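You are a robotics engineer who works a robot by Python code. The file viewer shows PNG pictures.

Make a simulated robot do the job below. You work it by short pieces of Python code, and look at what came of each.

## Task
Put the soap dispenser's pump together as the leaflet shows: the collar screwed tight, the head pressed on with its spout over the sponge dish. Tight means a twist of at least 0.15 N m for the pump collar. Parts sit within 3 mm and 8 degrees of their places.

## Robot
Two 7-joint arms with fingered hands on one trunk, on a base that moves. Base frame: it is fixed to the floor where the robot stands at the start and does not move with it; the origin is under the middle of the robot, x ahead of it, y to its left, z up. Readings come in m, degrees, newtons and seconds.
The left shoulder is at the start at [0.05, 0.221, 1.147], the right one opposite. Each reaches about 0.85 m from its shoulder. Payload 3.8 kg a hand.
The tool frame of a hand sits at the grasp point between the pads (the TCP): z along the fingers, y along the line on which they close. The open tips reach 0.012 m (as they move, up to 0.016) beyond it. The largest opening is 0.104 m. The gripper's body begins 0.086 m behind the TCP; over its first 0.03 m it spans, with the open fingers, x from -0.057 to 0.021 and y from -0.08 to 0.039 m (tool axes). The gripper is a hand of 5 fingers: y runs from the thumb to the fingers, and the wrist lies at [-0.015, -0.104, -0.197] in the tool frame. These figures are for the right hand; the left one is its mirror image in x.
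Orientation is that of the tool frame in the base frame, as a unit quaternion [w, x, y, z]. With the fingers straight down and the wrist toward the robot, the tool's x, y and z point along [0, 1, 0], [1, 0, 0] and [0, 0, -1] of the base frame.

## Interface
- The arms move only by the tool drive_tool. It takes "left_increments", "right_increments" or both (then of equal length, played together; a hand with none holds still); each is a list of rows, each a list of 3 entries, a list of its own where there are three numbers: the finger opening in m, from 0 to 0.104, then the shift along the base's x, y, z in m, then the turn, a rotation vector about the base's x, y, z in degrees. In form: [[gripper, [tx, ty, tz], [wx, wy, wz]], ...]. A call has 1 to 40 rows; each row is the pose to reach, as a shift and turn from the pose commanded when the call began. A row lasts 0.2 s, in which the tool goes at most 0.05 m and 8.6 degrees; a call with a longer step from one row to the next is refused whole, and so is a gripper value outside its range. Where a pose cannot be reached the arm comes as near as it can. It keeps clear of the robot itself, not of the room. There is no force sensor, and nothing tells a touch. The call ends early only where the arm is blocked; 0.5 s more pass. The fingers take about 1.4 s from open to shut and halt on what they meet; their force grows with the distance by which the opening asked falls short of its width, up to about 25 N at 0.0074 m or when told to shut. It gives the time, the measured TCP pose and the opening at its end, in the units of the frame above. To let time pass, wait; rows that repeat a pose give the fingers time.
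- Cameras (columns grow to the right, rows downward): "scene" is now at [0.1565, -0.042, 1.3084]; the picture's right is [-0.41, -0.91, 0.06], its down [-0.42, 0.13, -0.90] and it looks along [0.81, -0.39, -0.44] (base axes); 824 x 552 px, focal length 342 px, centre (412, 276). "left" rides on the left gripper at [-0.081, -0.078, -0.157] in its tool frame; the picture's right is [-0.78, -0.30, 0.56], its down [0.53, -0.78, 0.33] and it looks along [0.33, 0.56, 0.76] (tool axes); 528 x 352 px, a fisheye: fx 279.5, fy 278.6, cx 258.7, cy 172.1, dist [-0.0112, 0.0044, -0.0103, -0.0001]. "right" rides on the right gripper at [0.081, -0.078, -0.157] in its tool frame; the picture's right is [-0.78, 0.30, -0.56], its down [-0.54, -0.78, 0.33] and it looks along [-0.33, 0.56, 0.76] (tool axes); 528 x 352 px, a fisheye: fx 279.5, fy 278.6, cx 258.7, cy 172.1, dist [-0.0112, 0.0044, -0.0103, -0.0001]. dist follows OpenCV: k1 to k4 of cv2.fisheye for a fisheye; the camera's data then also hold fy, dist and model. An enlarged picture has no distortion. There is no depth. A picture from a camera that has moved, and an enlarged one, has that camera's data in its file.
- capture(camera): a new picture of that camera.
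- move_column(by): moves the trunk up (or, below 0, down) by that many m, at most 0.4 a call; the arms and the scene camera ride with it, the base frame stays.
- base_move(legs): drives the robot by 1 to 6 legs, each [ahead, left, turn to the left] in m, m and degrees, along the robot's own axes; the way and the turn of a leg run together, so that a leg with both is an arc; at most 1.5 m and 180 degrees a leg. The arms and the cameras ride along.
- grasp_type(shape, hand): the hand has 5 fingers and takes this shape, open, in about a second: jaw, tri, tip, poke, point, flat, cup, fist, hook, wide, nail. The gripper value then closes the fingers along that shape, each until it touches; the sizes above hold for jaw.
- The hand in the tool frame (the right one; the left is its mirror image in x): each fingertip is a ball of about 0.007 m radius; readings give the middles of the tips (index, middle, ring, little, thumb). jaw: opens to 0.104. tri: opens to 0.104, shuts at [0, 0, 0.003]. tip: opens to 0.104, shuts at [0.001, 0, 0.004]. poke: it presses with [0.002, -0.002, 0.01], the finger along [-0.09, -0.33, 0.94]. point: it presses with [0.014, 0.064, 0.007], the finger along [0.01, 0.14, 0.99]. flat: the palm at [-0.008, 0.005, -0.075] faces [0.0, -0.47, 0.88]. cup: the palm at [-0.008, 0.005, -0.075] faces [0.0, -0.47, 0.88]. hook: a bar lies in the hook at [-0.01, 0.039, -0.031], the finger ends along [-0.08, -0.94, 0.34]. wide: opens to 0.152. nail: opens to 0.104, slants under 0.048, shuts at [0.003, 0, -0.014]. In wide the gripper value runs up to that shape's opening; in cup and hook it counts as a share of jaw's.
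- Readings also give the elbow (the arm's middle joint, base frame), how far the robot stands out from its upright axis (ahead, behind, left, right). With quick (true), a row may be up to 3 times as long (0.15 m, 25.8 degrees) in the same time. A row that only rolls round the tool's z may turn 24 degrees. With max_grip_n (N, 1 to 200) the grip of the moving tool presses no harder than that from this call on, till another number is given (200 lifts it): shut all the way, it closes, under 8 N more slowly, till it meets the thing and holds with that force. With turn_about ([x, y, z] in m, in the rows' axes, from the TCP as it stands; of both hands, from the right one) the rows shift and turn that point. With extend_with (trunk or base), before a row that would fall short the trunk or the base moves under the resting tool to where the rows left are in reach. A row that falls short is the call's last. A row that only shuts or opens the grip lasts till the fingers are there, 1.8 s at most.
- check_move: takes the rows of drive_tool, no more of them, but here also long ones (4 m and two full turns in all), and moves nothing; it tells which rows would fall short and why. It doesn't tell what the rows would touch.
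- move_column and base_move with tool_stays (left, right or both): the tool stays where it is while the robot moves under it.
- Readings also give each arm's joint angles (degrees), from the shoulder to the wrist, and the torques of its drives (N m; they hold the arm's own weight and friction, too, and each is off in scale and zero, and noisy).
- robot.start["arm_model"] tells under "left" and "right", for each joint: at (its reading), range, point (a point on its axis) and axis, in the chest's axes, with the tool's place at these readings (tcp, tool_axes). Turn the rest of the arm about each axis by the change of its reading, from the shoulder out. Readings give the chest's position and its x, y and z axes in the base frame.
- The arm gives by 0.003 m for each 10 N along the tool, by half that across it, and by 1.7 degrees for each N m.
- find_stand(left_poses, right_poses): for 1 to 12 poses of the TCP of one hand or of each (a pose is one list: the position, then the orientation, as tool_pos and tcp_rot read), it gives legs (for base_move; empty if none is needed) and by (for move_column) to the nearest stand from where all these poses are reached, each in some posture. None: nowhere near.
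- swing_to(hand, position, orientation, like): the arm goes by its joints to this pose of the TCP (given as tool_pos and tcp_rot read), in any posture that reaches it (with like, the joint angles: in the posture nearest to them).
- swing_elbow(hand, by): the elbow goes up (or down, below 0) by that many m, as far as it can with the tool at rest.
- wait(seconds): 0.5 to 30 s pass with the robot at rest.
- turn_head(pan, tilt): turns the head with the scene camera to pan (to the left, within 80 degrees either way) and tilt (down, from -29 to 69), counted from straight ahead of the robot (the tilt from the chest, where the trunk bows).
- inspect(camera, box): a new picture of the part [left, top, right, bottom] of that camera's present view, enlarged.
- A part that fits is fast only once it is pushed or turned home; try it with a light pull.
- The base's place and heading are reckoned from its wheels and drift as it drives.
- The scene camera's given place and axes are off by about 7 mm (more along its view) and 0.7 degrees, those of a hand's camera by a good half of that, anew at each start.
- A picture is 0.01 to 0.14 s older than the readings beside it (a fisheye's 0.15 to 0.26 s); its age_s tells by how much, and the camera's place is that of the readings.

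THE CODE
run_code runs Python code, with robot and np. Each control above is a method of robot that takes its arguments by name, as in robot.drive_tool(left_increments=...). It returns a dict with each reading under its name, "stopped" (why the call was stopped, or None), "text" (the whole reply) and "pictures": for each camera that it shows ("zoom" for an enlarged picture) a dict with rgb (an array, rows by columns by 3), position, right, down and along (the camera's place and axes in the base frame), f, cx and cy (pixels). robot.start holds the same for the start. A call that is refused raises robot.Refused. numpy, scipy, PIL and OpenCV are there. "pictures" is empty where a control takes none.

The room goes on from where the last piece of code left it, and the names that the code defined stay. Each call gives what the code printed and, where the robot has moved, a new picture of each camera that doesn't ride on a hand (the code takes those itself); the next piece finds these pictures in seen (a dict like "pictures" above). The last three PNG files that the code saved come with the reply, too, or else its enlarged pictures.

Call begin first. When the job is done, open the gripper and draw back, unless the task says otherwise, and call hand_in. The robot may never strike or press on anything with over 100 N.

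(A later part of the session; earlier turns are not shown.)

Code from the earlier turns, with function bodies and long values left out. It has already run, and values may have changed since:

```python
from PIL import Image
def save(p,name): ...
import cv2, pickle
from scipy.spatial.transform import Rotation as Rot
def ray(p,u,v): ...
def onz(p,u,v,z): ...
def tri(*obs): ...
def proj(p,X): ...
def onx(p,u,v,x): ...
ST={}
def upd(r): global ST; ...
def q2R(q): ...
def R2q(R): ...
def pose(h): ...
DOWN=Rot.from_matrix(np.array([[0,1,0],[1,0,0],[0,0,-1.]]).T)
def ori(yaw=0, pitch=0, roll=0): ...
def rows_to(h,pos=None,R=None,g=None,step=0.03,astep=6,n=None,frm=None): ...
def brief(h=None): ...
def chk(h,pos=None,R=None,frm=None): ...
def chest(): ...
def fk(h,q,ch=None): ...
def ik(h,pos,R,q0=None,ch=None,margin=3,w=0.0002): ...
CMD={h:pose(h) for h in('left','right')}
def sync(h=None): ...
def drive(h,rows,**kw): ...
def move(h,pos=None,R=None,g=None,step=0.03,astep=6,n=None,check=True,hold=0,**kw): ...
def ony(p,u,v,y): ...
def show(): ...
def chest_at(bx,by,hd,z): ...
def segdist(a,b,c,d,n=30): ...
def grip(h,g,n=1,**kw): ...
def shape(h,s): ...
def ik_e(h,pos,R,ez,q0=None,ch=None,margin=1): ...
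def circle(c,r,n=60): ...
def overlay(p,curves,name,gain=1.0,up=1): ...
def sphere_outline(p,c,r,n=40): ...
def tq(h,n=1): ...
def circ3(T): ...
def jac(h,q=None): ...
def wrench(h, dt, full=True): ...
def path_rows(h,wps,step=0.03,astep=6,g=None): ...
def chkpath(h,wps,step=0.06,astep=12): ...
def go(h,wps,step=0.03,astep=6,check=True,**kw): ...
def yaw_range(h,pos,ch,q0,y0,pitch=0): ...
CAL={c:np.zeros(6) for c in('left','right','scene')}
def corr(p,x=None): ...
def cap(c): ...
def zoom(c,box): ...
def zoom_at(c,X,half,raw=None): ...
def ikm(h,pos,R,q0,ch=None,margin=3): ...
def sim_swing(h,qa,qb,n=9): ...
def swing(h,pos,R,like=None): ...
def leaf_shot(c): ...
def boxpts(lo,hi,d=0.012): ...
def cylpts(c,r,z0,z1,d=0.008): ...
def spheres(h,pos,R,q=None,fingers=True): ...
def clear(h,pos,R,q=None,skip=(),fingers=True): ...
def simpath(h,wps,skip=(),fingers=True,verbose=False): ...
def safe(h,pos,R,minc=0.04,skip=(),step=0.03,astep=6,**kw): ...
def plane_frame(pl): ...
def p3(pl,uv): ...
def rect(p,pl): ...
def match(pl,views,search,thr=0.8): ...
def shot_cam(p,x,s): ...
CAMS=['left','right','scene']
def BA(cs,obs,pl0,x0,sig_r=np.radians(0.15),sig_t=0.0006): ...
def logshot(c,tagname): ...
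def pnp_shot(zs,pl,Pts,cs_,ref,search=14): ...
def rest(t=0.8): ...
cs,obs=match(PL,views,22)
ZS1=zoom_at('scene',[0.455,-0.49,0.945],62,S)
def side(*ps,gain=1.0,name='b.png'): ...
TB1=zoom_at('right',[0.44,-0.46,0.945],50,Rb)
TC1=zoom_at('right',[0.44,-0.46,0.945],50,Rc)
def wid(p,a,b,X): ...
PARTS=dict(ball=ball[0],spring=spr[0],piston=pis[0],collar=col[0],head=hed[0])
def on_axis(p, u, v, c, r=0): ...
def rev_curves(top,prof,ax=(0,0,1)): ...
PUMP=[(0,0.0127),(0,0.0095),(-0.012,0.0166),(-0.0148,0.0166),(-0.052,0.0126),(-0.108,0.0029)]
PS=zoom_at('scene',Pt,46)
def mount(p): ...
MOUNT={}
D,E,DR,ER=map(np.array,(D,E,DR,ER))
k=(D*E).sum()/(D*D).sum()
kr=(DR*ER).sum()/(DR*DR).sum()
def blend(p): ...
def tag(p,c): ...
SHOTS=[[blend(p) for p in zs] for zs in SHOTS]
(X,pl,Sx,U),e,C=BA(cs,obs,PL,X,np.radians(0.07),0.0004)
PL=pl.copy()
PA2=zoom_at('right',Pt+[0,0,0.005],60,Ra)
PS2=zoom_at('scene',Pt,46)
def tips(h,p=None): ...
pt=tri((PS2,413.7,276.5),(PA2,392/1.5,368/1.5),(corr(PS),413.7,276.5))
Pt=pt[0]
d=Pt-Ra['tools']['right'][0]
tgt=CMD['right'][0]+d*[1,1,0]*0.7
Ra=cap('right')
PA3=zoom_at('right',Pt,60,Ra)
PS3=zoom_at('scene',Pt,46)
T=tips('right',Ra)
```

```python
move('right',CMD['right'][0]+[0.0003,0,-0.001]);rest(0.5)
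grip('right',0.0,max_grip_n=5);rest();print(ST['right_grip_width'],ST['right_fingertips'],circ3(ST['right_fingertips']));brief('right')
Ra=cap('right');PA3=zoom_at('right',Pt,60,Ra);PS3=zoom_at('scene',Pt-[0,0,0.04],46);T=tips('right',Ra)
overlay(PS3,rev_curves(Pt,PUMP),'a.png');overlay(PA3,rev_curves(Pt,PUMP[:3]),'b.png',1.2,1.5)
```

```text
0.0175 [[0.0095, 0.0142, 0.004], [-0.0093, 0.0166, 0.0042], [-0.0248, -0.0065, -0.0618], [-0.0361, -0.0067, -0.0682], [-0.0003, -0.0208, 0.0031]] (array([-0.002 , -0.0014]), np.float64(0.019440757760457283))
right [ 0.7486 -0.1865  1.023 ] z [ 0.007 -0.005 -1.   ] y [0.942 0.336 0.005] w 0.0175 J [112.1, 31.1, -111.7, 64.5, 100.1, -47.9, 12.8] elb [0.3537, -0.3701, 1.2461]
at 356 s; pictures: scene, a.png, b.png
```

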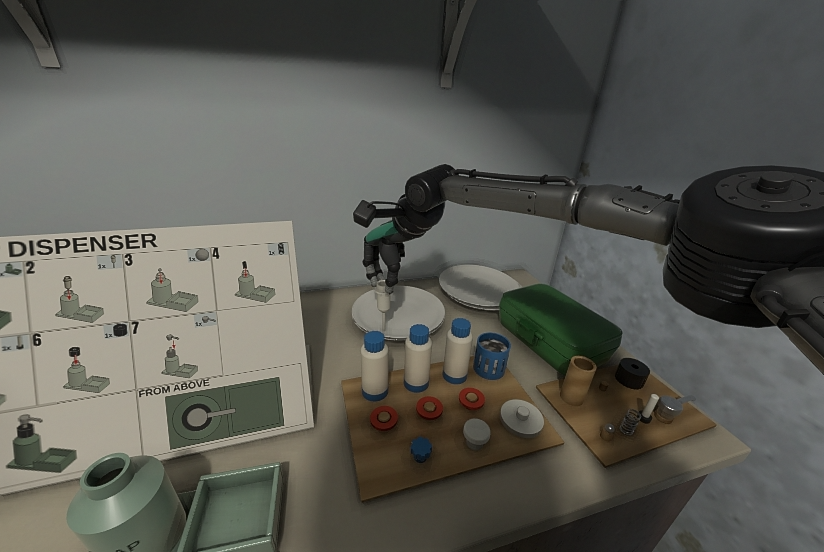

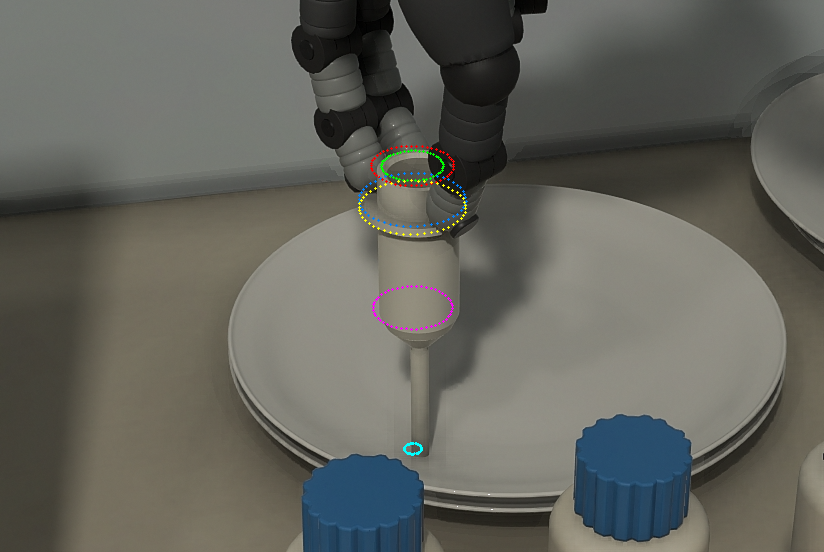

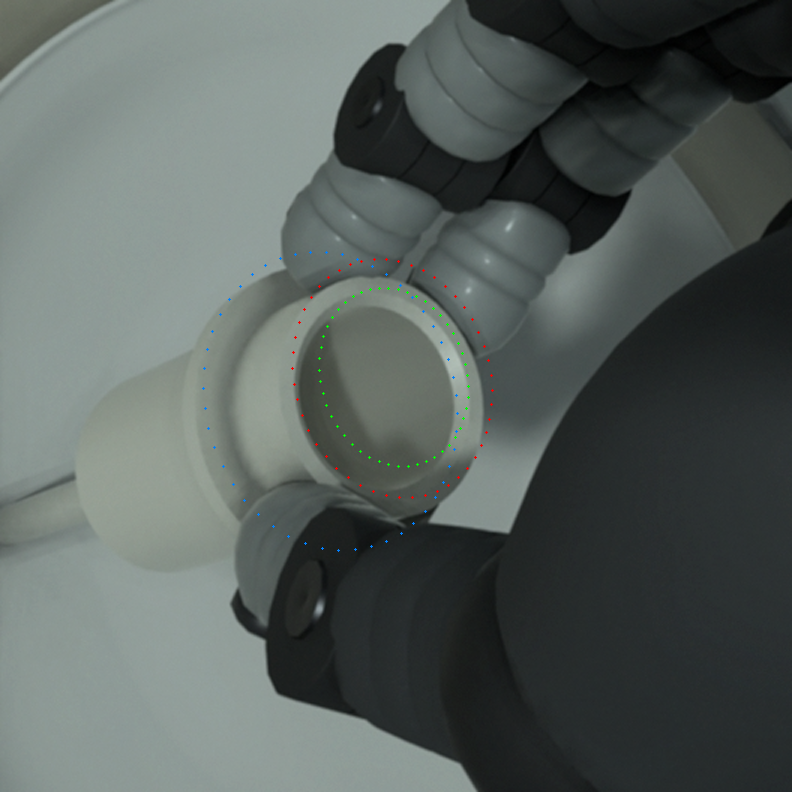

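```python
def inhand(half=60,c=(0,0,0.005),h='right'):
    t,R=pose(h);return zoom_at(h,t+R.apply(c),half)
move('right',CMD['right'][0]+[0,0,0.02],step=0.005);rest();I1=inhand();print(ST['right_grip_width'])
move('right',[0.70,-0.19,1.17],ori(20,0),step=0.015);rest();I2=inhand();print(ST['right_grip_width'],circ3(ST['right_fingertips']))
side(I1,I2,gain=1.2,name='a.png')
save(zoom_at('scene',pose('right')[0]-[0,0,0.05],60),'b.png')
```

```text
0.0187
0.0176 (array([-0.0012, -0.001 ]), np.float64(0.018586999759813615))
at 362 s; pictures: scene, a.png, b.png
```

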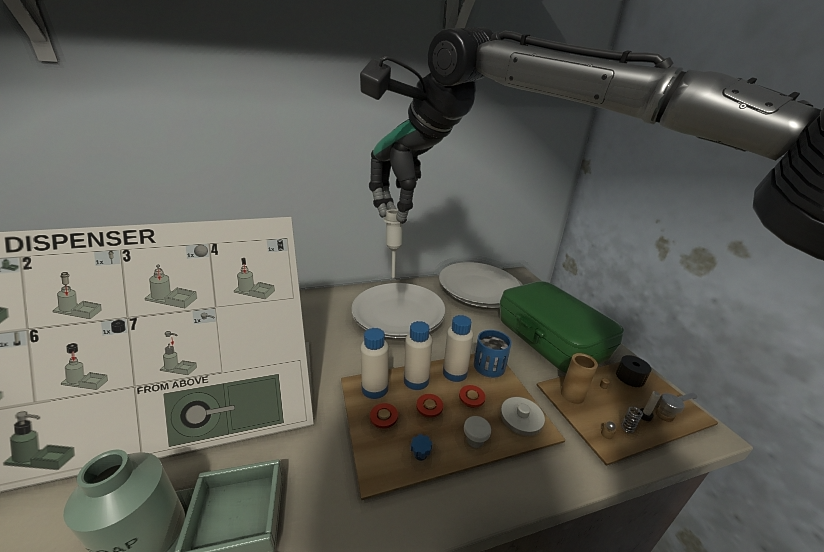

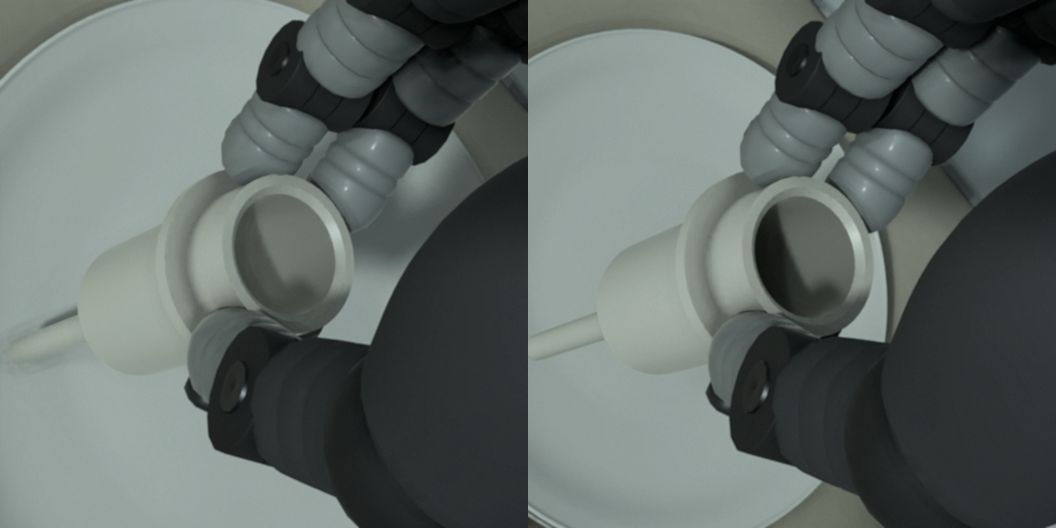

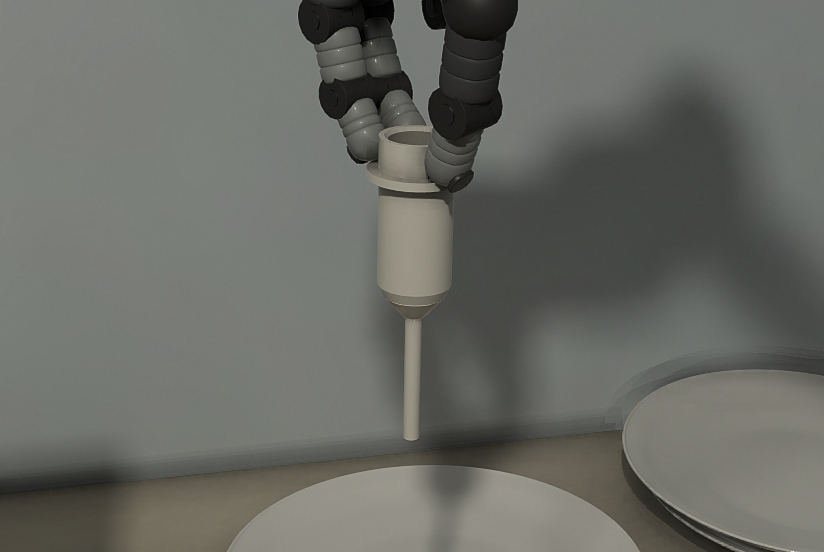

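```python
def simcam(c,pos,R):
    M=(R*MOUNT[c][1]).as_matrix()
    return dict(position=np.array(pos)+R.apply(MOUNT[c][0]),right=M[:,0],down=M[:,1],along=M[:,2],f=279.5,fy=278.6,cx=258.7,cy=172.1,dist=[-0.0112,0.0044,-0.0103,-0.0001],model='fisheye')
N0=np.array([0.478,0.14,1.028])
for pos,R in[([0.534,0.30,1.055],ori(-25,45)),([0.53,0.30,1.06],ori(-35,45)),([0.52,0.30,1.05],ori(-40,35)),([0.52,0.30,1.04],ori(-45,30)),([0.51,0.29,1.04],ori(-50,35))]:
    p=simcam('left',pos,R);q,e1,e2=ikm('left',pos,R,ST['left_joint angles'])
    d=N0-p['position']
    print(p['position'].round(3),round(np.degrees(np.arctan2(d[1],d[0]))),proj(p,[N0-[0,0,0.02],N0+[0,0,0.05],N0+[0,0,0.12]]).round().tolist(),q.round(),round(e1,3),clear('left',pos,R,q),fk('left',q)[2][3].round(2))
```

```text
[0.349 0.297 1.112] -51 [[483.0, 141.0], [441.0, 56.0], [380.0, -29.0]] [-17.  42.  37. 130.  85. -40. -26.] 0.0 (0.062, 'kettle') [0.05 0.41 0.98]
[0.347 0.329 1.117] -55 [[459.0, 142.0], [421.0, 69.0], [368.0, -5.0]] [ -9.  40.  36. 123.  98. -53. -39.] 0.0 (0.046, 'kettle') [0.08 0.41 0.97]
[0.35  0.337 1.135] -57 [[426.0, 121.0], [390.0, 54.0], [339.0, -17.0]] [-10.  50.  36. 121. 101. -58. -36.] 0.0 (0.039, 'kettle') [0.08 0.44 1.  ]
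[0.36  0.346 1.138] -60 [[406.0, 105.0], [369.0, 41.0], [319.0, -28.0]] [ -9.  56.  33. 116. 105. -61. -39.] 0.0 (0.026, 'kettle') [0.1  0.45 1.03]
[0.349 0.356 1.125] -59 [[388.0, 122.0], [349.0, 60.0], [301.0, -3.0]] [ -6.  50.  32. 116. 109. -66. -46.] 0.0 (0.028, 'kettle') [0.1  0.44 1.  ]
at 362 s; pictures: none, as the robot has not moved
```

```python
rng=np.random.default_rng(0);best=[]
for i in range(6000):
    hd=np.radians(rng.uniform(-68,-42));dist=rng.uniform(0.19,0.27);C=N0+[-dist*np.cos(hd),-dist*np.sin(hd),rng.uniform(0.05,0.12)]
    R=ori(rng.uniform(-55,-10),rng.uniform(40,75),rng.uniform(-30,30));pos=C-R.apply(MOUNT['left'][0])
    uv=proj(simcam('left',pos,R),[N0-[0,0,0.03],N0+[0,0,0.04],N0+[0,0,0.11]])
    if uv[:,0].min()<320 or uv[:,0].max()>465 or uv[:,1].min()<30 or uv[:,1].max()>310: continue
    Cs,r=spheres('left',pos,R);ax=np.min(np.hypot(*(Cs[:,:2]-N0[:2]).T)-r)
    c=clear('left',pos,R)
    if ax<0.115 or c[0]<0.045: continue
    best.append((dist+0.2*(hd+1.15),pos,R,C,uv,ax,c,hd))
best.sort(key=lambda b:b[0]);print(len(best));good=[]
for b in best[:25]:
    q,e1,e2=ikm('left',b[1],b[2],[20,60,20,120,90,-50,-20]);c=clear('left',b[1],b[2],q)
    if e1<0.001 and c[0]>0.04:
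        good.append(b);print(b[1].round(3),(b[2]*DOWN.inv()).as_euler('ZYX',degrees=True).round(),b[3].round(3),round(np.degrees(b[7])),b[4].round().tolist(),round(b[5],3),c,q.round())
```

```text
117
[0.548 0.254 1.049] [-19. -48. -27.] [0.375 0.314 1.11 ] -59 [[448.0, 229.0], [436.0, 141.0], [407.0, 43.0]] 0.12 (0.046, 'kettle') [ -2.  35.  26. 118. 102. -51. -32.]
[0.548 0.262 1.046] [-15. -48. -29.] [0.372 0.314 1.108] -59 [[455.0, 229.0], [445.0, 139.0], [419.0, 41.0]] 0.125 (0.046, 'kettle') [ -4.  34.  28. 119. 100. -50. -30.]
[0.532 0.262 1.045] [-18. -42. -26.] [0.364 0.312 1.126] -56 [[435.0, 217.0], [426.0, 135.0], [402.0, 40.0]] 0.125 (0.053, 'kettle') [ -5.  37.  30. 122.  96. -54. -23.]
[0.535 0.255 1.062] [-24. -46. -20.] [0.361 0.306 1.13 ] -55 [[440.0, 226.0], [423.0, 145.0], [391.0, 52.0]] 0.121 (0.057, 'kettle') [ -4.  37.  29. 123.  97. -53. -27.]
[0.541 0.257 1.056] [-36. -53.  -9.] [0.362 0.321 1.094] -57 [[446.0, 199.0], [412.0, 118.0], [364.0, 36.0]] 0.117 (0.045, 'kettle') [ -1.  32.  29. 118. 105. -56. -46.]
[0.539 0.267 1.054] [-10. -50. -26.] [0.356 0.297 1.109] -52 [[463.0, 234.0], [450.0, 144.0], [419.0, 44.0]] 0.125 (0.068, 'kettle') [ -9.  31.  31. 126.  93. -44. -27.]
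[0.537 0.266 1.068] [-13. -49. -27.] [0.357 0.307 1.127] -54 [[454.0, 248.0], [445.0, 164.0], [421.0, 68.0]] 0.125 (0.06, 'kettle') [ -6.  34.  31. 124.  96. -48. -25.]
[0.531 0.264 1.031] [-15. -49. -30.] [0.355 0.319 1.088] -56 [[437.0, 209.0], [423.0, 121.0], [395.0, 31.0]] 0.123 (0.053, 'kettle') [ -7.  30.  30. 120. 103. -52. -36.]
[0.525 0.263 1.057] [-18. -45. -28.] [0.355 0.321 1.128] -56 [[429.0, 229.0], [420.0, 151.0], [399.0, 62.0]] 0.124 (0.052, 'kettle') [ -6.  36.  32. 122. 101. -55. -26.]
[0.531 0.254 1.049] [-23. -54. -26.] [0.355 0.323 1.091] -56 [[431.0, 224.0], [410.0, 140.0], [378.0, 54.0]] 0.116 (0.05, 'kettle') [ -3.  29.  30. 118. 107. -56. -42.]
[0.53  0.257 1.094] [-25. -53. -22.] [0.352 0.321 1.137] -55 [[441.0, 261.0], [426.0, 187.0], [397.0, 101.0]] 0.116 (0.052, 'kettle') [ -1.  34.  32. 122. 105. -55. -33.]
[0.529 0.258 1.055] [-23. -50. -16.] [0.347 0.297 1.108] -50 [[443.0, 214.0], [417.0, 130.0], [377.0, 39.0]] 0.118 (0.071, 'kettle') [ -8.  31.  31. 126.  95. -50. -33.]
[0.529 0.274 1.088] [-33. -45.  -0.] [0.346 0.296 1.146] -50 [[465.0, 198.0], [434.0, 127.0], [384.0, 44.0]] 0.12 (0.072, 'kettle') [ -5.  40.  35. 129.  88. -53. -26.]
[0.529 0.272 1.077] [-28. -52. -12.] [0.347 0.318 1.122] -53 [[456.0, 219.0], [431.0, 142.0], [391.0, 59.0]] 0.126 (0.056, 'kettle') [ -4.  33.  34. 124. 100. -54. -37.]
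[0.528 0.273 1.067] [-23. -49. -10.] [0.343 0.296 1.119] -49 [[463.0, 207.0], [435.0, 126.0], [390.0, 37.0]] 0.128 (0.074, 'kettle') [ -9.  33.  34. 129.  91. -48. -29.]
[0.528 0.271 1.05 ] [-35. -54.  -9.] [0.347 0.331 1.086] -56 [[439.0, 188.0], [405.0, 111.0], [361.0, 36.0]] 0.119 (0.046, 'kettle') [ -3.  29.  32. 119. 106. -59. -49.]
[0.526 0.261 1.088] [-16. -64. -26.] [0.339 0.31  1.096] -51 [[457.0, 266.0], [434.0, 183.0], [399.0, 97.0]] 0.119 (0.067, 'kettle') [ -4.  21.  33. 124. 107. -51. -46.]
[0.523 0.282 1.084] [-25. -54. -18.] [0.342 0.337 1.124] -55 [[453.0, 232.0], [433.0, 159.0], [402.0, 80.0]] 0.132 (0.046, 'kettle') [ -3.  31.  36. 121. 105. -57. -38.]
[0.517 0.272 1.036] [-20. -53. -24.] [0.336 0.325 1.079] -53 [[432.0, 198.0], [408.0, 117.0], [375.0, 37.0]] 0.124 (0.059, 'kettle') [ -8.  25.  34. 121. 105. -56. -43.]
[0.524 0.285 1.065] [-39. -57.   2.] [0.337 0.328 1.084] -53 [[460.0, 177.0], [418.0, 105.0], [365.0, 36.0]] 0.128 (0.055, 'kettle') [ -5.  26.  36. 122. 104. -56. -53.]
[0.517 0.268 1.079] [-23. -58. -22.] [0.335 0.327 1.106] -53 [[441.0, 243.0], [420.0, 168.0], [388.0, 88.0]] 0.118 (0.058, 'kettle') [ -4.  26.  35. 122. 107. -56. -42.]
[0.518 0.274 1.1  ] [-36. -52.  -2.] [0.333 0.315 1.136] -50 [[460.0, 219.0], [429.0, 151.0], [384.0, 76.0]] 0.116 (0.066, 'kettle') [ -4.  33.  37. 127.  99. -56. -37.]
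[0.51  0.283 1.045] [-17. -46. -26.] [0.336 0.335 1.112] -54 [[430.0, 204.0], [417.0, 128.0], [393.0, 47.0]] 0.132 (0.055, 'kettle') [ -8.  30.  36. 122. 101. -58. -31.]
[0.517 0.268 1.062] [-13. -57. -28.] [0.332 0.313 1.094] -50 [[443.0, 237.0], [424.0, 155.0], [394.0, 70.0]] 0.124 (0.071, 'kettle') [ -8.  23.  35. 125. 104. -51. -40.]
[0.505 0.287 1.053] [-22. -41. -15.] [0.332 0.319 1.134] -51 [[433.0, 185.0], [414.0, 113.0], [382.0, 31.0]] 0.13 (0.064, 'kettle') [-10.  36.  39. 127.  93. -59. -24.]
at 362 s; pictures: none, as the robot has not moved
```

```python
LV=([0.535,0.265,1.06],ori(-18,48,-25))
W=[([0.52,0.27,1.20],ori(-25,30,-10)),LV];print(simpath('left',W,verbose=True))
go('left',W,step=0.02);rest();brief('left')
W=[([0.56,-0.12,1.18],ori(45,0)),([0.478,0.08,1.17],ori(75,0))];print(simpath('right',W,skip=('pump',),verbose=True))
upd(robot.turn_head(pan=22,tilt=30));rest()
L=cap('left');S=cap('scene');save(L,'a.png')
NL=zoom_at('left',N0,44,L);NS=zoom_at('scene',N0,46,S);side(NS,NL,name='b.png',gain=1.2)
```

```text
[0.52 0.27 1.2 ] [-19.  79.  56. 122. 105. -54.   3.] 0.0 (0.122, 'kettle')
[0.535 0.265 1.06 ] [-16.  48.  31. 122. 114. -38. -35.] 0.0 (0.053, 'kettle')
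(0.053, 'kettle')
left [0.5378 0.2646 1.0589] z [ 0.513 -0.614 -0.6  ] y [ 0.632 -0.203  0.748] w 0.1037 J [-17.9, 50.5, 30.4, 121.2, 118.0, -35.0, -38.5] elb [0.0605, 0.4409, 1.0103]
[ 0.56 -0.12  1.18] [ 133.   48. -103.  100.  113.  -64.    7.] 0.0 (0.098, 'leaflet')
[0.478 0.08  1.17 ] [127.  23. -94.  95. 121. -59.  -3.] 0.0 (0.117, 'disp')
(0.079, 'leaflet')
at 368 s; pictures: scene, a.png, b.png
```

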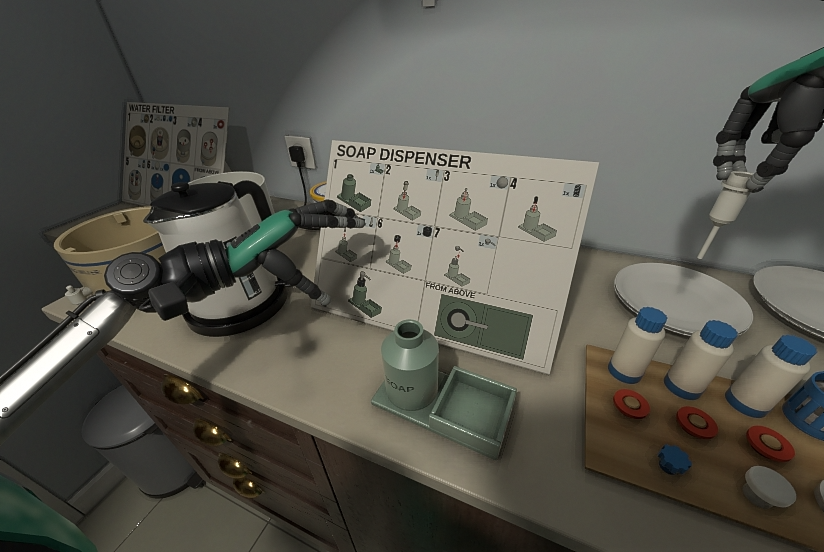

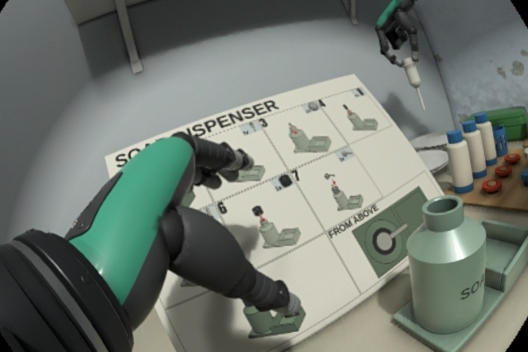

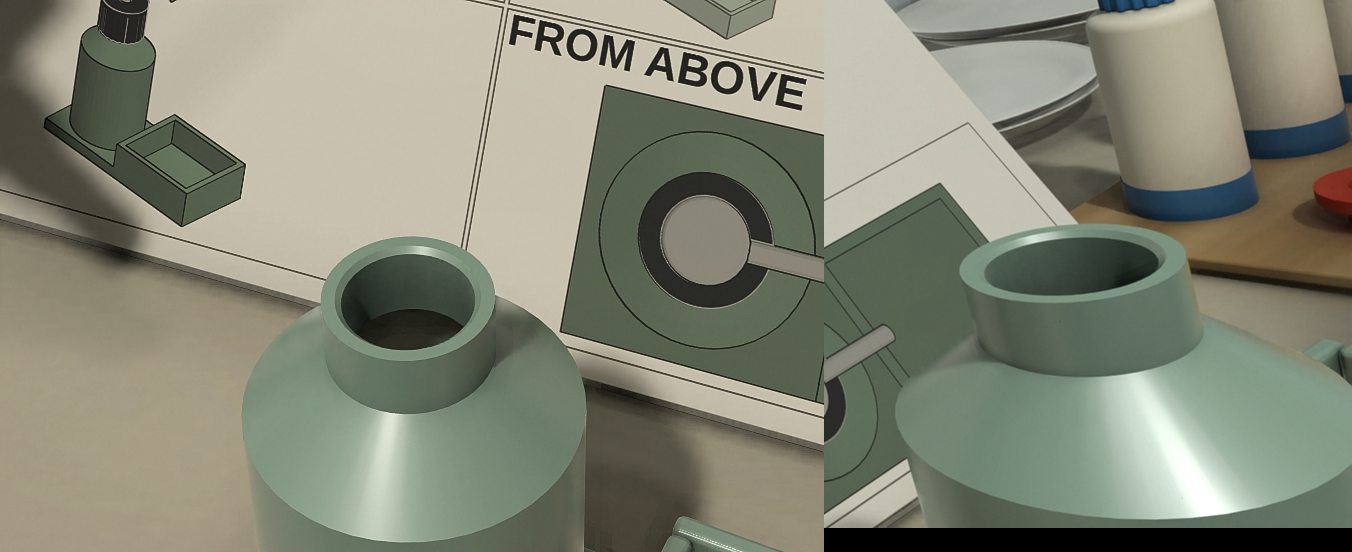

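```python
def latdir(p,c):
    d=np.array(c[:2])-p['position'][:2];d/=np.linalg.norm(d);return np.array([d[1],-d[0],0.])
def rectv(p,c,hw,z0,z1,sc=10000):
    e=latdir(p,c);s=np.arange(-int(hw*sc),int(hw*sc)+1)/sc;z=np.arange(int(z1*sc),int(z0*sc)-1,-1)/sc
    P=np.array([c[0],c[1],0])+s[None,:,None]*e+z[:,None,None]*np.array([0,0,1.])
    uv=proj(p,P.reshape(-1,3)).reshape(len(z),len(s),2).astype('float32')
    return cv2.remap(np.asarray(p['rgb']).astype('uint8'),uv[...,0],uv[...,1],cv2.INTER_CUBIC),s,z
def edges(p,c,z0,z1,r,search=0.004,dr=0.0007):
    im,s,z=rectv(p,c,r+search+0.002,z0,z1,20000);im=cv2.GaussianBlur(np.log(im.astype('float32')+10),(0,0),1.5)
    G=np.linalg.norm(np.gradient(im,axis=1),axis=2);G=np.sqrt(G).mean(0);best=(0,0,0)
    for s0 in np.arange(-search,search,0.00005):
        rr=np.arange(r-dr,r+dr+1e-9,0.00005);v=np.interp(s0-rr,s,G)*np.interp(s0+rr,s,G);i=v.argmax()
        if v[i]>best[0]: best=(v[i],s0,rr[i])
    return best[1],best[2]
def locate(ps,c,z0,z1,r,search=0.004,dr=0.0007,quiet=False):
    A=[];b=[];rs=[]
    for p in ps:
        s0,rr=edges(p,c,z0,z1,r,search,dr);A.append(latdir(p,c)[:2]);b.append(s0);rs.append(rr)
    x=np.linalg.lstsq(np.array(A),np.array(b),rcond=None)[0]
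    if not quiet: print('z',round(z0,3),round(z1,3),'lat mm',(np.array(b)*1000).round(2),'r mm',(np.array(rs)*1000).round(2),'xy',np.array(c[:2])+x)
    return np.array(c[:2])+x
def rectshow(ps,c,hw,z0,z1,name='a.png',sc=8000,gain=1.3,marks=()):
    out=[]
    for p in ps:
        im,s,z=rectv(p,c,hw,z0,z1,sc);im=np.clip(im*float(gain),0,255).astype('uint8');H,W=im.shape[:2]
        for k in np.arange(np.ceil(z0*200),z1*200):
            y=int(round((z[0]-k/200)*sc));cv2.line(im,(0,y),(14 if k%2==0 else 7,y),(255,255,0),1)
            if k%2==0: cv2.putText(im,'%d'%round(k*5),(16,y+4),0,0.38,(255,255,0),1)
        im[::6,W//2]=(255,0,0)
        for m in marks:
            for sg in(-1,1): im[::9,int(round(W//2+sg*m*sc))]=(0,255,255)
        for k in range(-int(hw*200),int(hw*200)+1): x=int(round(W//2+k/200*sc));cv2.line(im,(x,H-1),(x,H-(12 if k%2==0 else 6)),(255,255,0),1)
        out.append(im)
    Image.fromarray(np.hstack(out)).save(name)
nk=tri((NS,408.5,298),(NL,1073-824,264));print(nk)
N0=nk[0]
locate([NS,NL],N0,N0[2]-0.012,N0[2]-0.003,0.0165)
locate([NS,NL],N0,N0[2]-0.055,N0[2]-0.040,0.034,dr=0.002)
rectshow([NS,NL],N0,0.04,N0[2]-0.06,N0[2]+0.02,marks=(0.0165,))
```

```text
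(array([0.4737, 0.1394, 1.0249]), [0.0003, 0.0003])
z 1.013 1.022 lat mm [ 1.5  -0.15] r mm [15.8 16.9] xy [0.4747 0.1382]
z 0.97 0.985 lat mm [ 0.05 -3.15] r mm [36.   34.25] xy [0.4767 0.1406]
at 368 s; pictures: a.png
```

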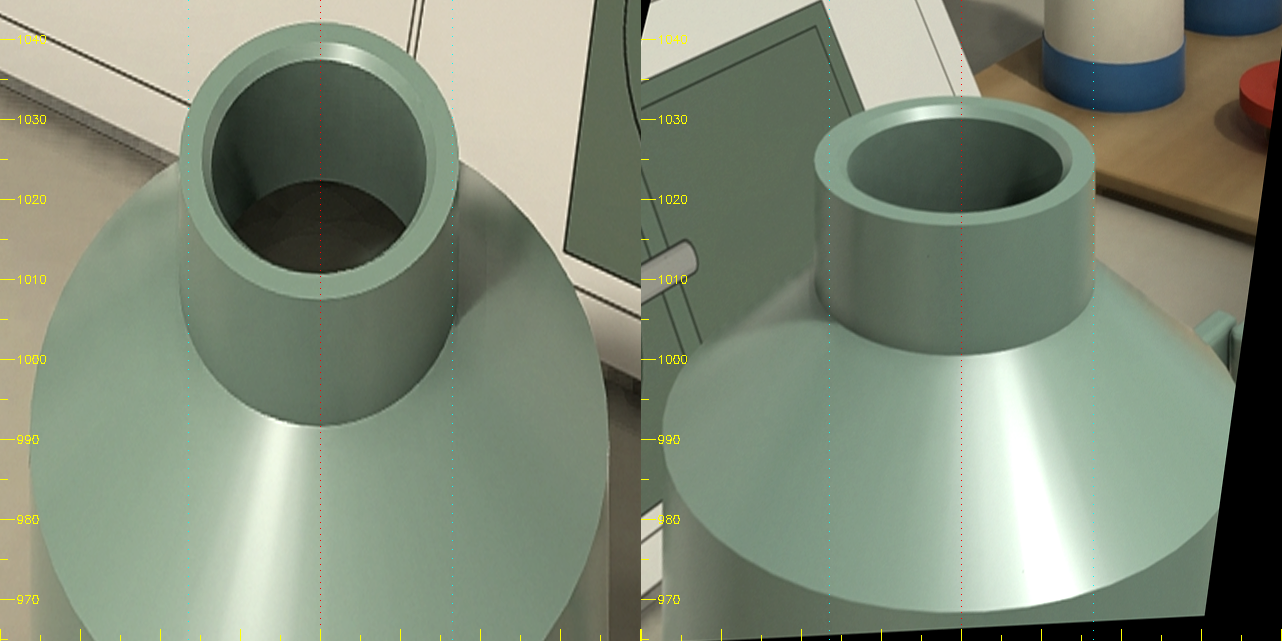

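```python
xy=locate([NS,NL],N0,N0[2]-0.008,N0[2]+0.001,0.0175,search=0.002,dr=0.0004);N0=np.r_[xy,1.025]
go('right',[([0.56,-0.12,1.18],ori(45,0))],step=0.02)
go('right',[([N0[0],N0[1]-0.03,1.17],ori(80,0)),([N0[0],N0[1],1.145],ori(80,0))],step=0.015);rest();brief('right')
def views(z,hs=46,hl=50):
    X=np.r_[N0[:2],z];return [zoom_at('scene',X,hs),zoom_at('left',X,hl)]
V=views(1.085,70,90);rectshow(V,N0,0.035,1.0,1.16,sc=5000);I3=inhand();side(I2,I3,gain=1.2)
```

```text
z 1.017 1.026 lat mm [-0.2 -0.8] r mm [17.45 17.55] xy [0.4744 0.1399]
right [0.473  0.1414 1.1425] z [ 0.006  0.003 -1.   ] y [0.177 0.984 0.005] w 0.0176 J [123.7, 12.1, -93.8, 88.3, 119.7, -55.9, -5.6] elb [0.3611, -0.2758, 1.3098]
at 376 s; pictures: scene, a.png, b.png
```

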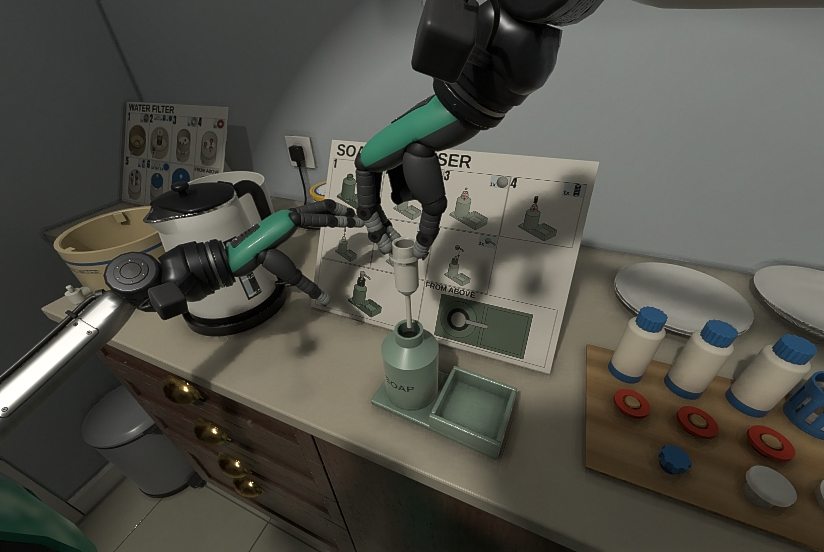

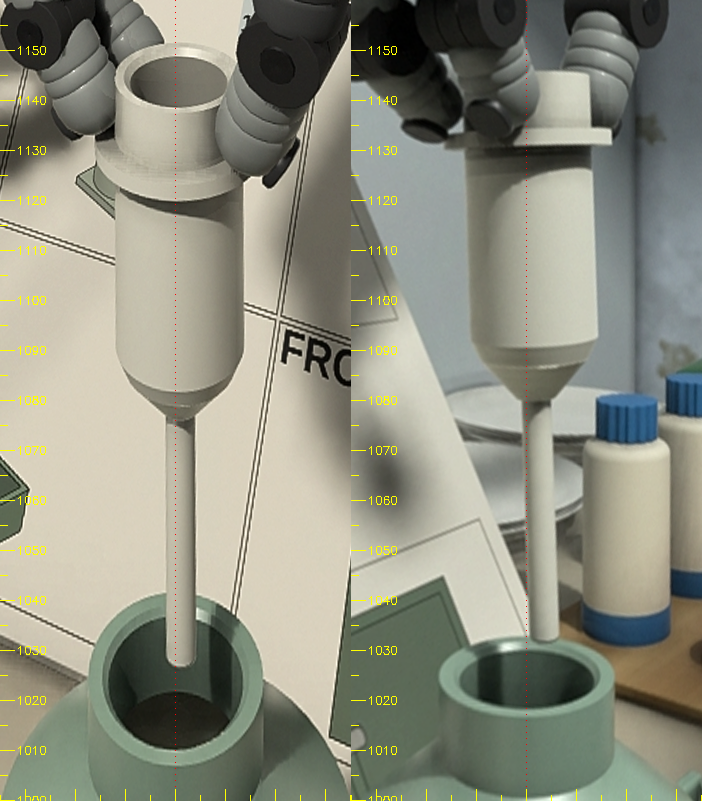

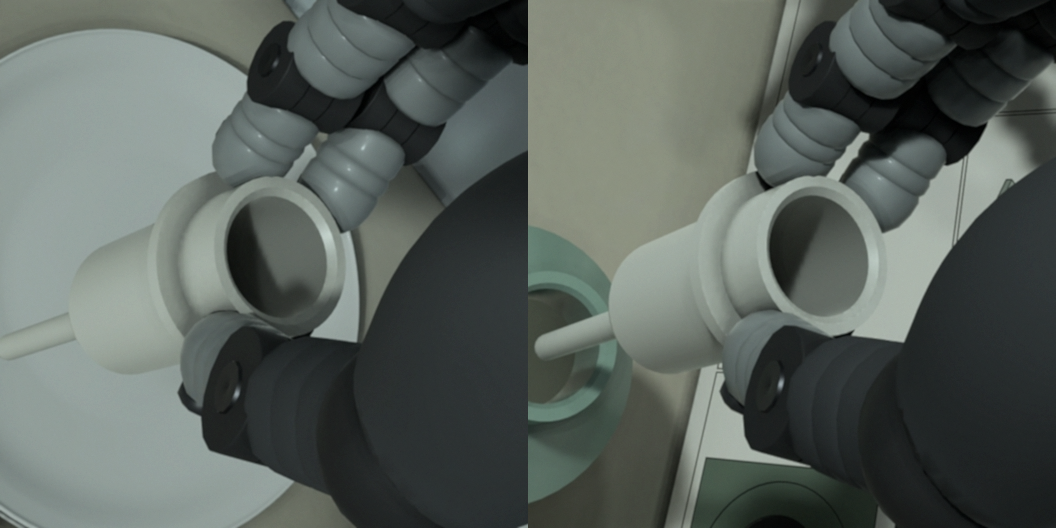

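```python
def align(h,top,bot,target,dz=0,gain=1.0,step=0.005,tilt=True):
    # top,bot: 3D points on the held part's axis. Rotate so it is plumb, shift bot onto target xy
    ax=np.array(top)-np.array(bot);ax/=np.linalg.norm(ax);w=np.cross(ax,[0,0,1.]) if tilt else np.zeros(3)
    D=Rot.from_rotvec(w);p0,R0=CMD[h]
    b=p0+D.apply(np.array(bot)-p0);sh=np.r_[(np.array(target[:2])-b[:2])*gain,dz]
    print('tilt deg',np.degrees(w).round(2),'shift mm',(sh*1000).round(2))
    return p0+sh,D*R0
nk=locate(V,N0,1.017,1.026,0.0175,0.002,0.0004)
a=np.r_[locate(V,N0,1.095,1.118,0.0127,0.004,0.0005),1.1065];b=np.r_[locate(V,N0,1.044,1.06,0.0029,0.005,0.0004),1.052]
p,R=align('right',a,b,nk)
go('right',[(p,R)],step=0.002,astep=1);rest()
V=views(1.085,70,90)
nk=locate(V,N0,1.017,1.026,0.0175,0.002,0.0004)
a=np.r_[locate(V,N0,1.095,1.118,0.0127,0.004,0.0005),1.1065];b=np.r_[locate(V,N0,1.044,1.06,0.0029,0.005,0.0004),1.052]
p,R=align('right',a,b,nk,tilt=False)
go('right',[(p-[0,0,0.05],R)],step=0.006);rest();brief('right')
V=views(1.05,46,60);rectshow(V,N0,0.03,1.0,1.11,sc=7000,marks=(0.0127,))
```

```text
z 1.017 1.026 lat mm [-0.05  0.1 ] r mm [17.5 17.6] xy [0.4742 0.1399]
z 1.095 1.118 lat mm [0.8 1.2] r mm [12.8 12.7] xy [0.4737 0.1387]
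z 1.044 1.06 lat mm [1.05 2.9 ] r mm [2.95 3.1 ] xy [0.4723 0.1378]
tilt deg [ 0.95 -1.51  0.  ] shift mm [-0.48  0.52  0.  ]
z 1.017 1.026 lat mm [ 0.05 -0.  ] r mm [17.6 17.6] xy [0.4744 0.1399]
z 1.095 1.118 lat mm [0.25 0.45] r mm [12.8 12.7] xy [0.4741 0.1395]
z 1.044 1.06 lat mm [0.4 0.6] r mm [2.9  3.05] xy [0.474  0.1393]
tilt deg [0. 0. 0.] shift mm [0.36 0.54 0.  ]
right [0.4736 0.1412 1.0938] z [ 0.033  0.015 -0.999] y [0.177 0.984 0.021] w 0.0176 J [121.6, 13.5, -98.1, 94.1, 114.6, -48.4, -3.1] elb [0.3638, -0.2825, 1.296]
at 380 s; pictures: scene, a.png
```

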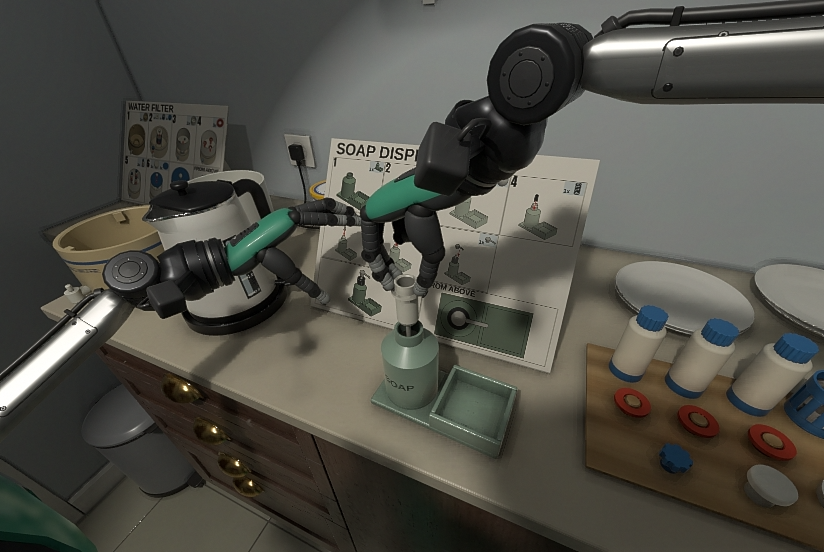

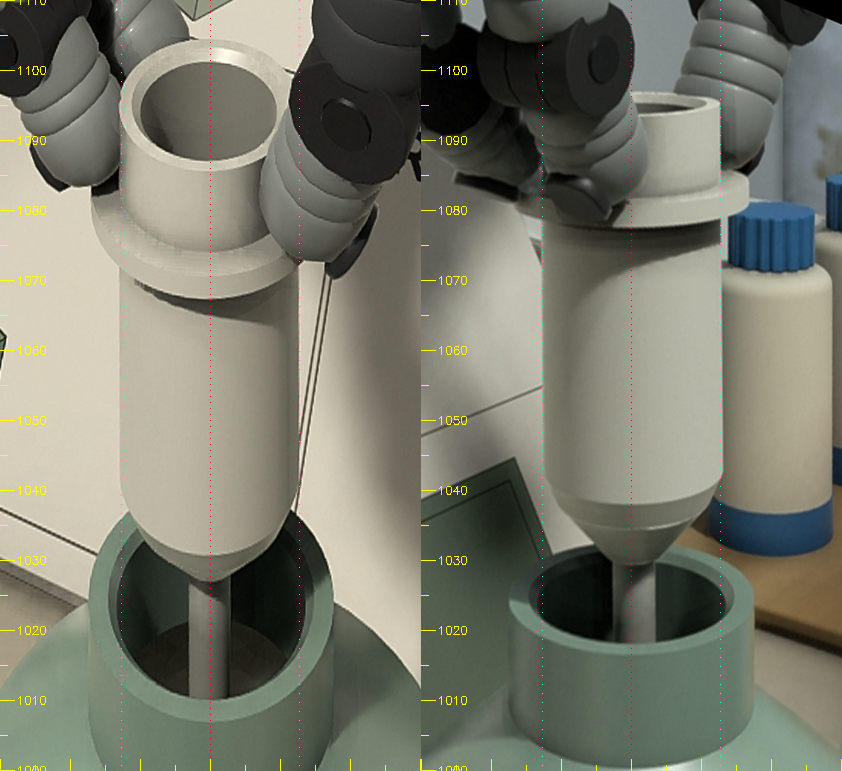

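```python
p=CMD['right'][0];print(p)
go('right',[([p[0],p[1],1.05],None)],step=0.004);rest();t0=tq('right',2)
V=views(1.04,46,50);rectshow(V,N0,0.03,1.0,1.08,sc=7000,marks=(0.0127,),name='a.png')
go('right',[([p[0],p[1],1.0395],None)],step=0.002);rest();t1=tq('right',2);print(wrench('right',t1-t0,False));brief('right')
V=views(1.04,46,50);rectshow(V,N0,0.03,1.0,1.08,sc=7000,marks=(0.0127,),name='b.png')
```

```text
[0.4742 0.141  1.095 ]
[-0.0898  0.0413  0.0013]
right [0.4735 0.1407 1.0396] z [ 0.033  0.015 -0.999] y [0.177 0.984 0.021] w 0.0176 J [117.7, 13.4, -102.8, 97.0, 108.9, -42.2, -0.9] elb [0.3717, -0.2826, 1.2784]
at 388 s; pictures: scene, a.png, b.png
```

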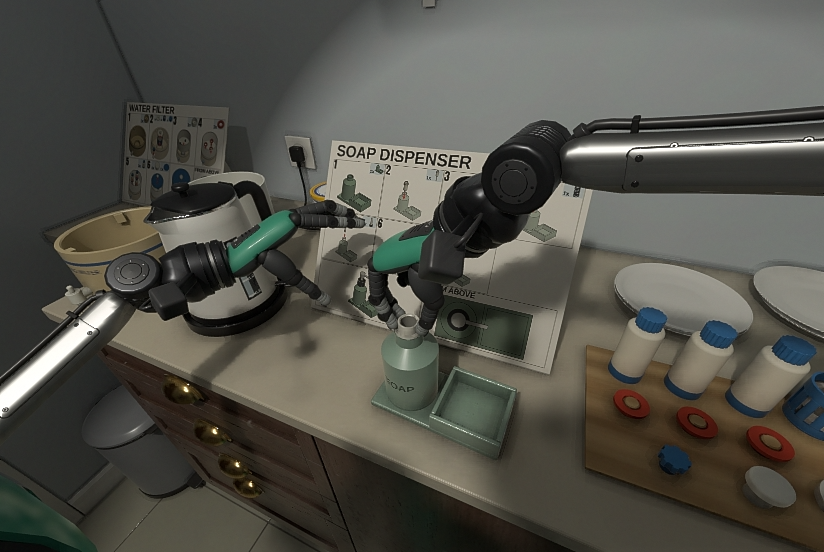

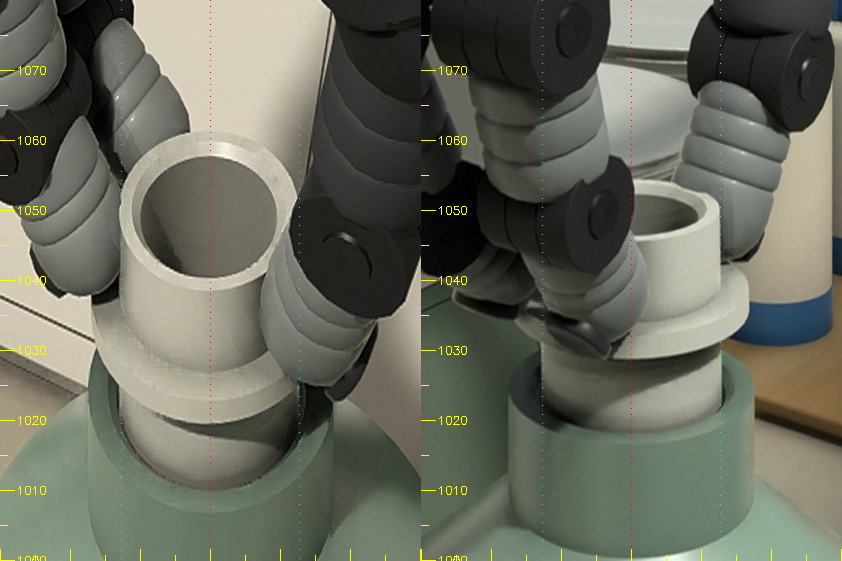

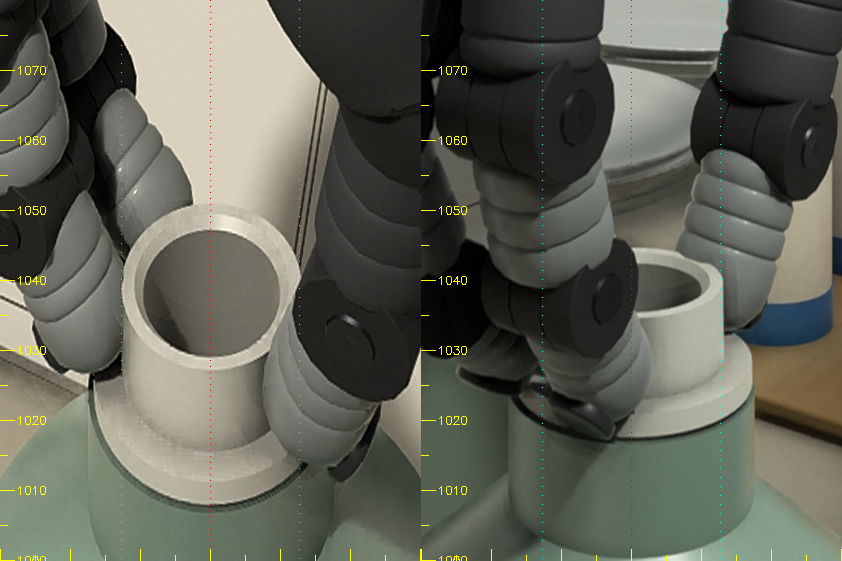

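```python
go('right',[([p[0],p[1],1.0375],None)],step=0.001);rest();t1=tq('right',2);print(wrench('right',t1-t0,False));brief('right')
grip('right',0.045);rest(0.5)
go('right',[([p[0],p[1],1.09],None)],step=0.008);rest()
V=views(1.035,46,44);rectshow(V,N0,0.03,1.0,1.06,sc=8000,marks=(0.0127,),name='a.png')
locate(V,N0,1.034,1.041,0.0127,0.002,0.0004);locate(V,N0,1.012,1.02,0.0175,0.002,0.0003)
Z=zoom_at('right',N0+[0,0,0.015],44);overlay(Z,[],'b.png',1.2)
```

```text
[ 0.1271  0.2301 -2.7478]
right [0.4732 0.1405 1.0387] z [ 0.034  0.019 -0.999] y [0.177 0.984 0.025] w 0.018 J [117.5, 13.3, -102.8, 96.9, 108.8, -42.0, -0.9] elb [0.375, -0.2817, 1.2788]
z 1.034 1.041 lat mm [0.25 0.25] r mm [12.8 12.9] xy [0.4743 0.1396]
z 1.012 1.02 lat mm [0.05 0.4 ] r mm [17.55 17.2 ] xy [0.474  0.1397]
at 395 s; pictures: scene, a.png, b.png
```

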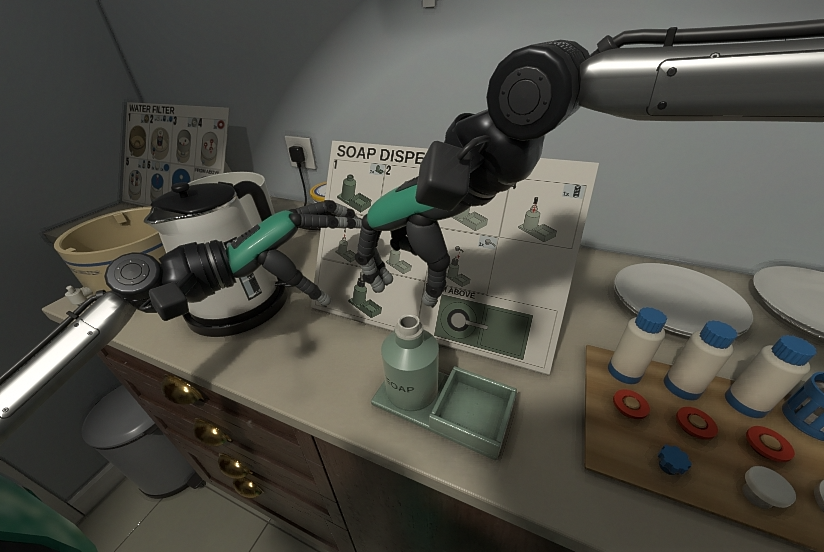

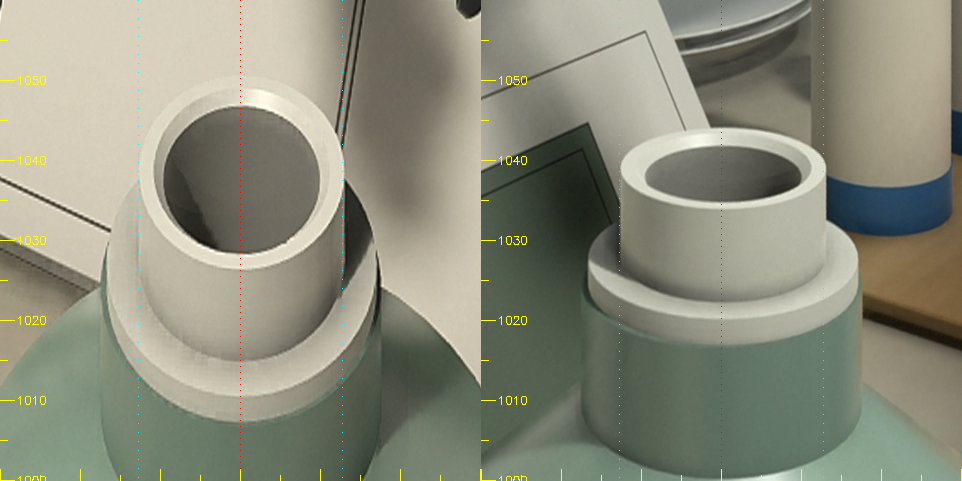

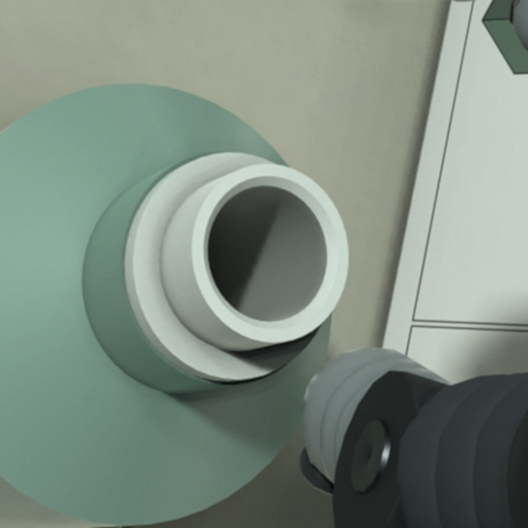

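```python
TOPZ=1.0395
go('right',[([N0[0],N0[1],1.085],ori(35,0))],step=0.01)
shape('right','tip');grip('right',0.028);rest();print(ST['right_grip_width'],ST['right_fingertips'])
c=pose('right')[0];Z=zoom_at('left',c+[0,0,0.035],85);rectshow([Z],c,0.075,c[2]-0.02,c[2]+0.10,sc=5000,name='a.png',gain=1.8);print(c,latdir(Z,c))
go('right',[([N0[0],N0[1],1.085],ori(125,0))],step=0.01);rest();brief('right')
c=pose('right')[0];Z=zoom_at('left',c+[0,0,0.035],85);rectshow([Z],c,0.075,c[2]-0.02,c[2]+0.10,sc=5000,name='b.png',gain=1.8)
Image.fromarray(np.hstack([np.array(Image.open('a.png')),np.array(Image.open('b.png'))])).save('a.png')
zs=[corr(ZS1)];b=PARTS['ball'];rectshow([corr(ZS1),corr(blend(TB1)),corr(blend(TC1))],b,0.015,0.895,0.945,sc=12000,name='b.png',gain=1.5)
```

```text
0.0292 [[0.0014, 0.0216, 0.0045], [-0.0093, -0.004, -0.0469], [-0.0257, -0.0067, -0.0549], [-0.0372, -0.0077, -0.0621], [-0.0001, -0.0225, 0.0028]]
[0.4732 0.1399 1.0834] [-0.827  -0.5622  0.    ]
right [0.473  0.1409 1.0847] z [ 0.006  0.008 -1.   ] y [-0.572  0.82   0.003] w 0.0292 J [105.8, 2.2, -85.6, 68.5, 128.9, -77.9, -59.7] elb [0.3868, -0.2227, 1.2346]
Traceback (most recent call last):
  File "code81", line 8, in <module>
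    Image.fromarray(np.hstack([np.array(Image.open('a.png')),np.array(Image.open('b.png'))])).save('a.png')
                    ~~~~~~~~~^^^^^^^^^^^^^^^^^^^^^^^^^^^^^^^^^^^^^^^^^^^^^^^^^^^^^^^^^^^^^^^
ValueError: all the input array dimensions except for the concatenation axis must match exactly, but along dimension 0, the array at index 0 has size 602 and the array at index 1 has size 601
at 406 s; pictures: scene, a.png, b.png
```

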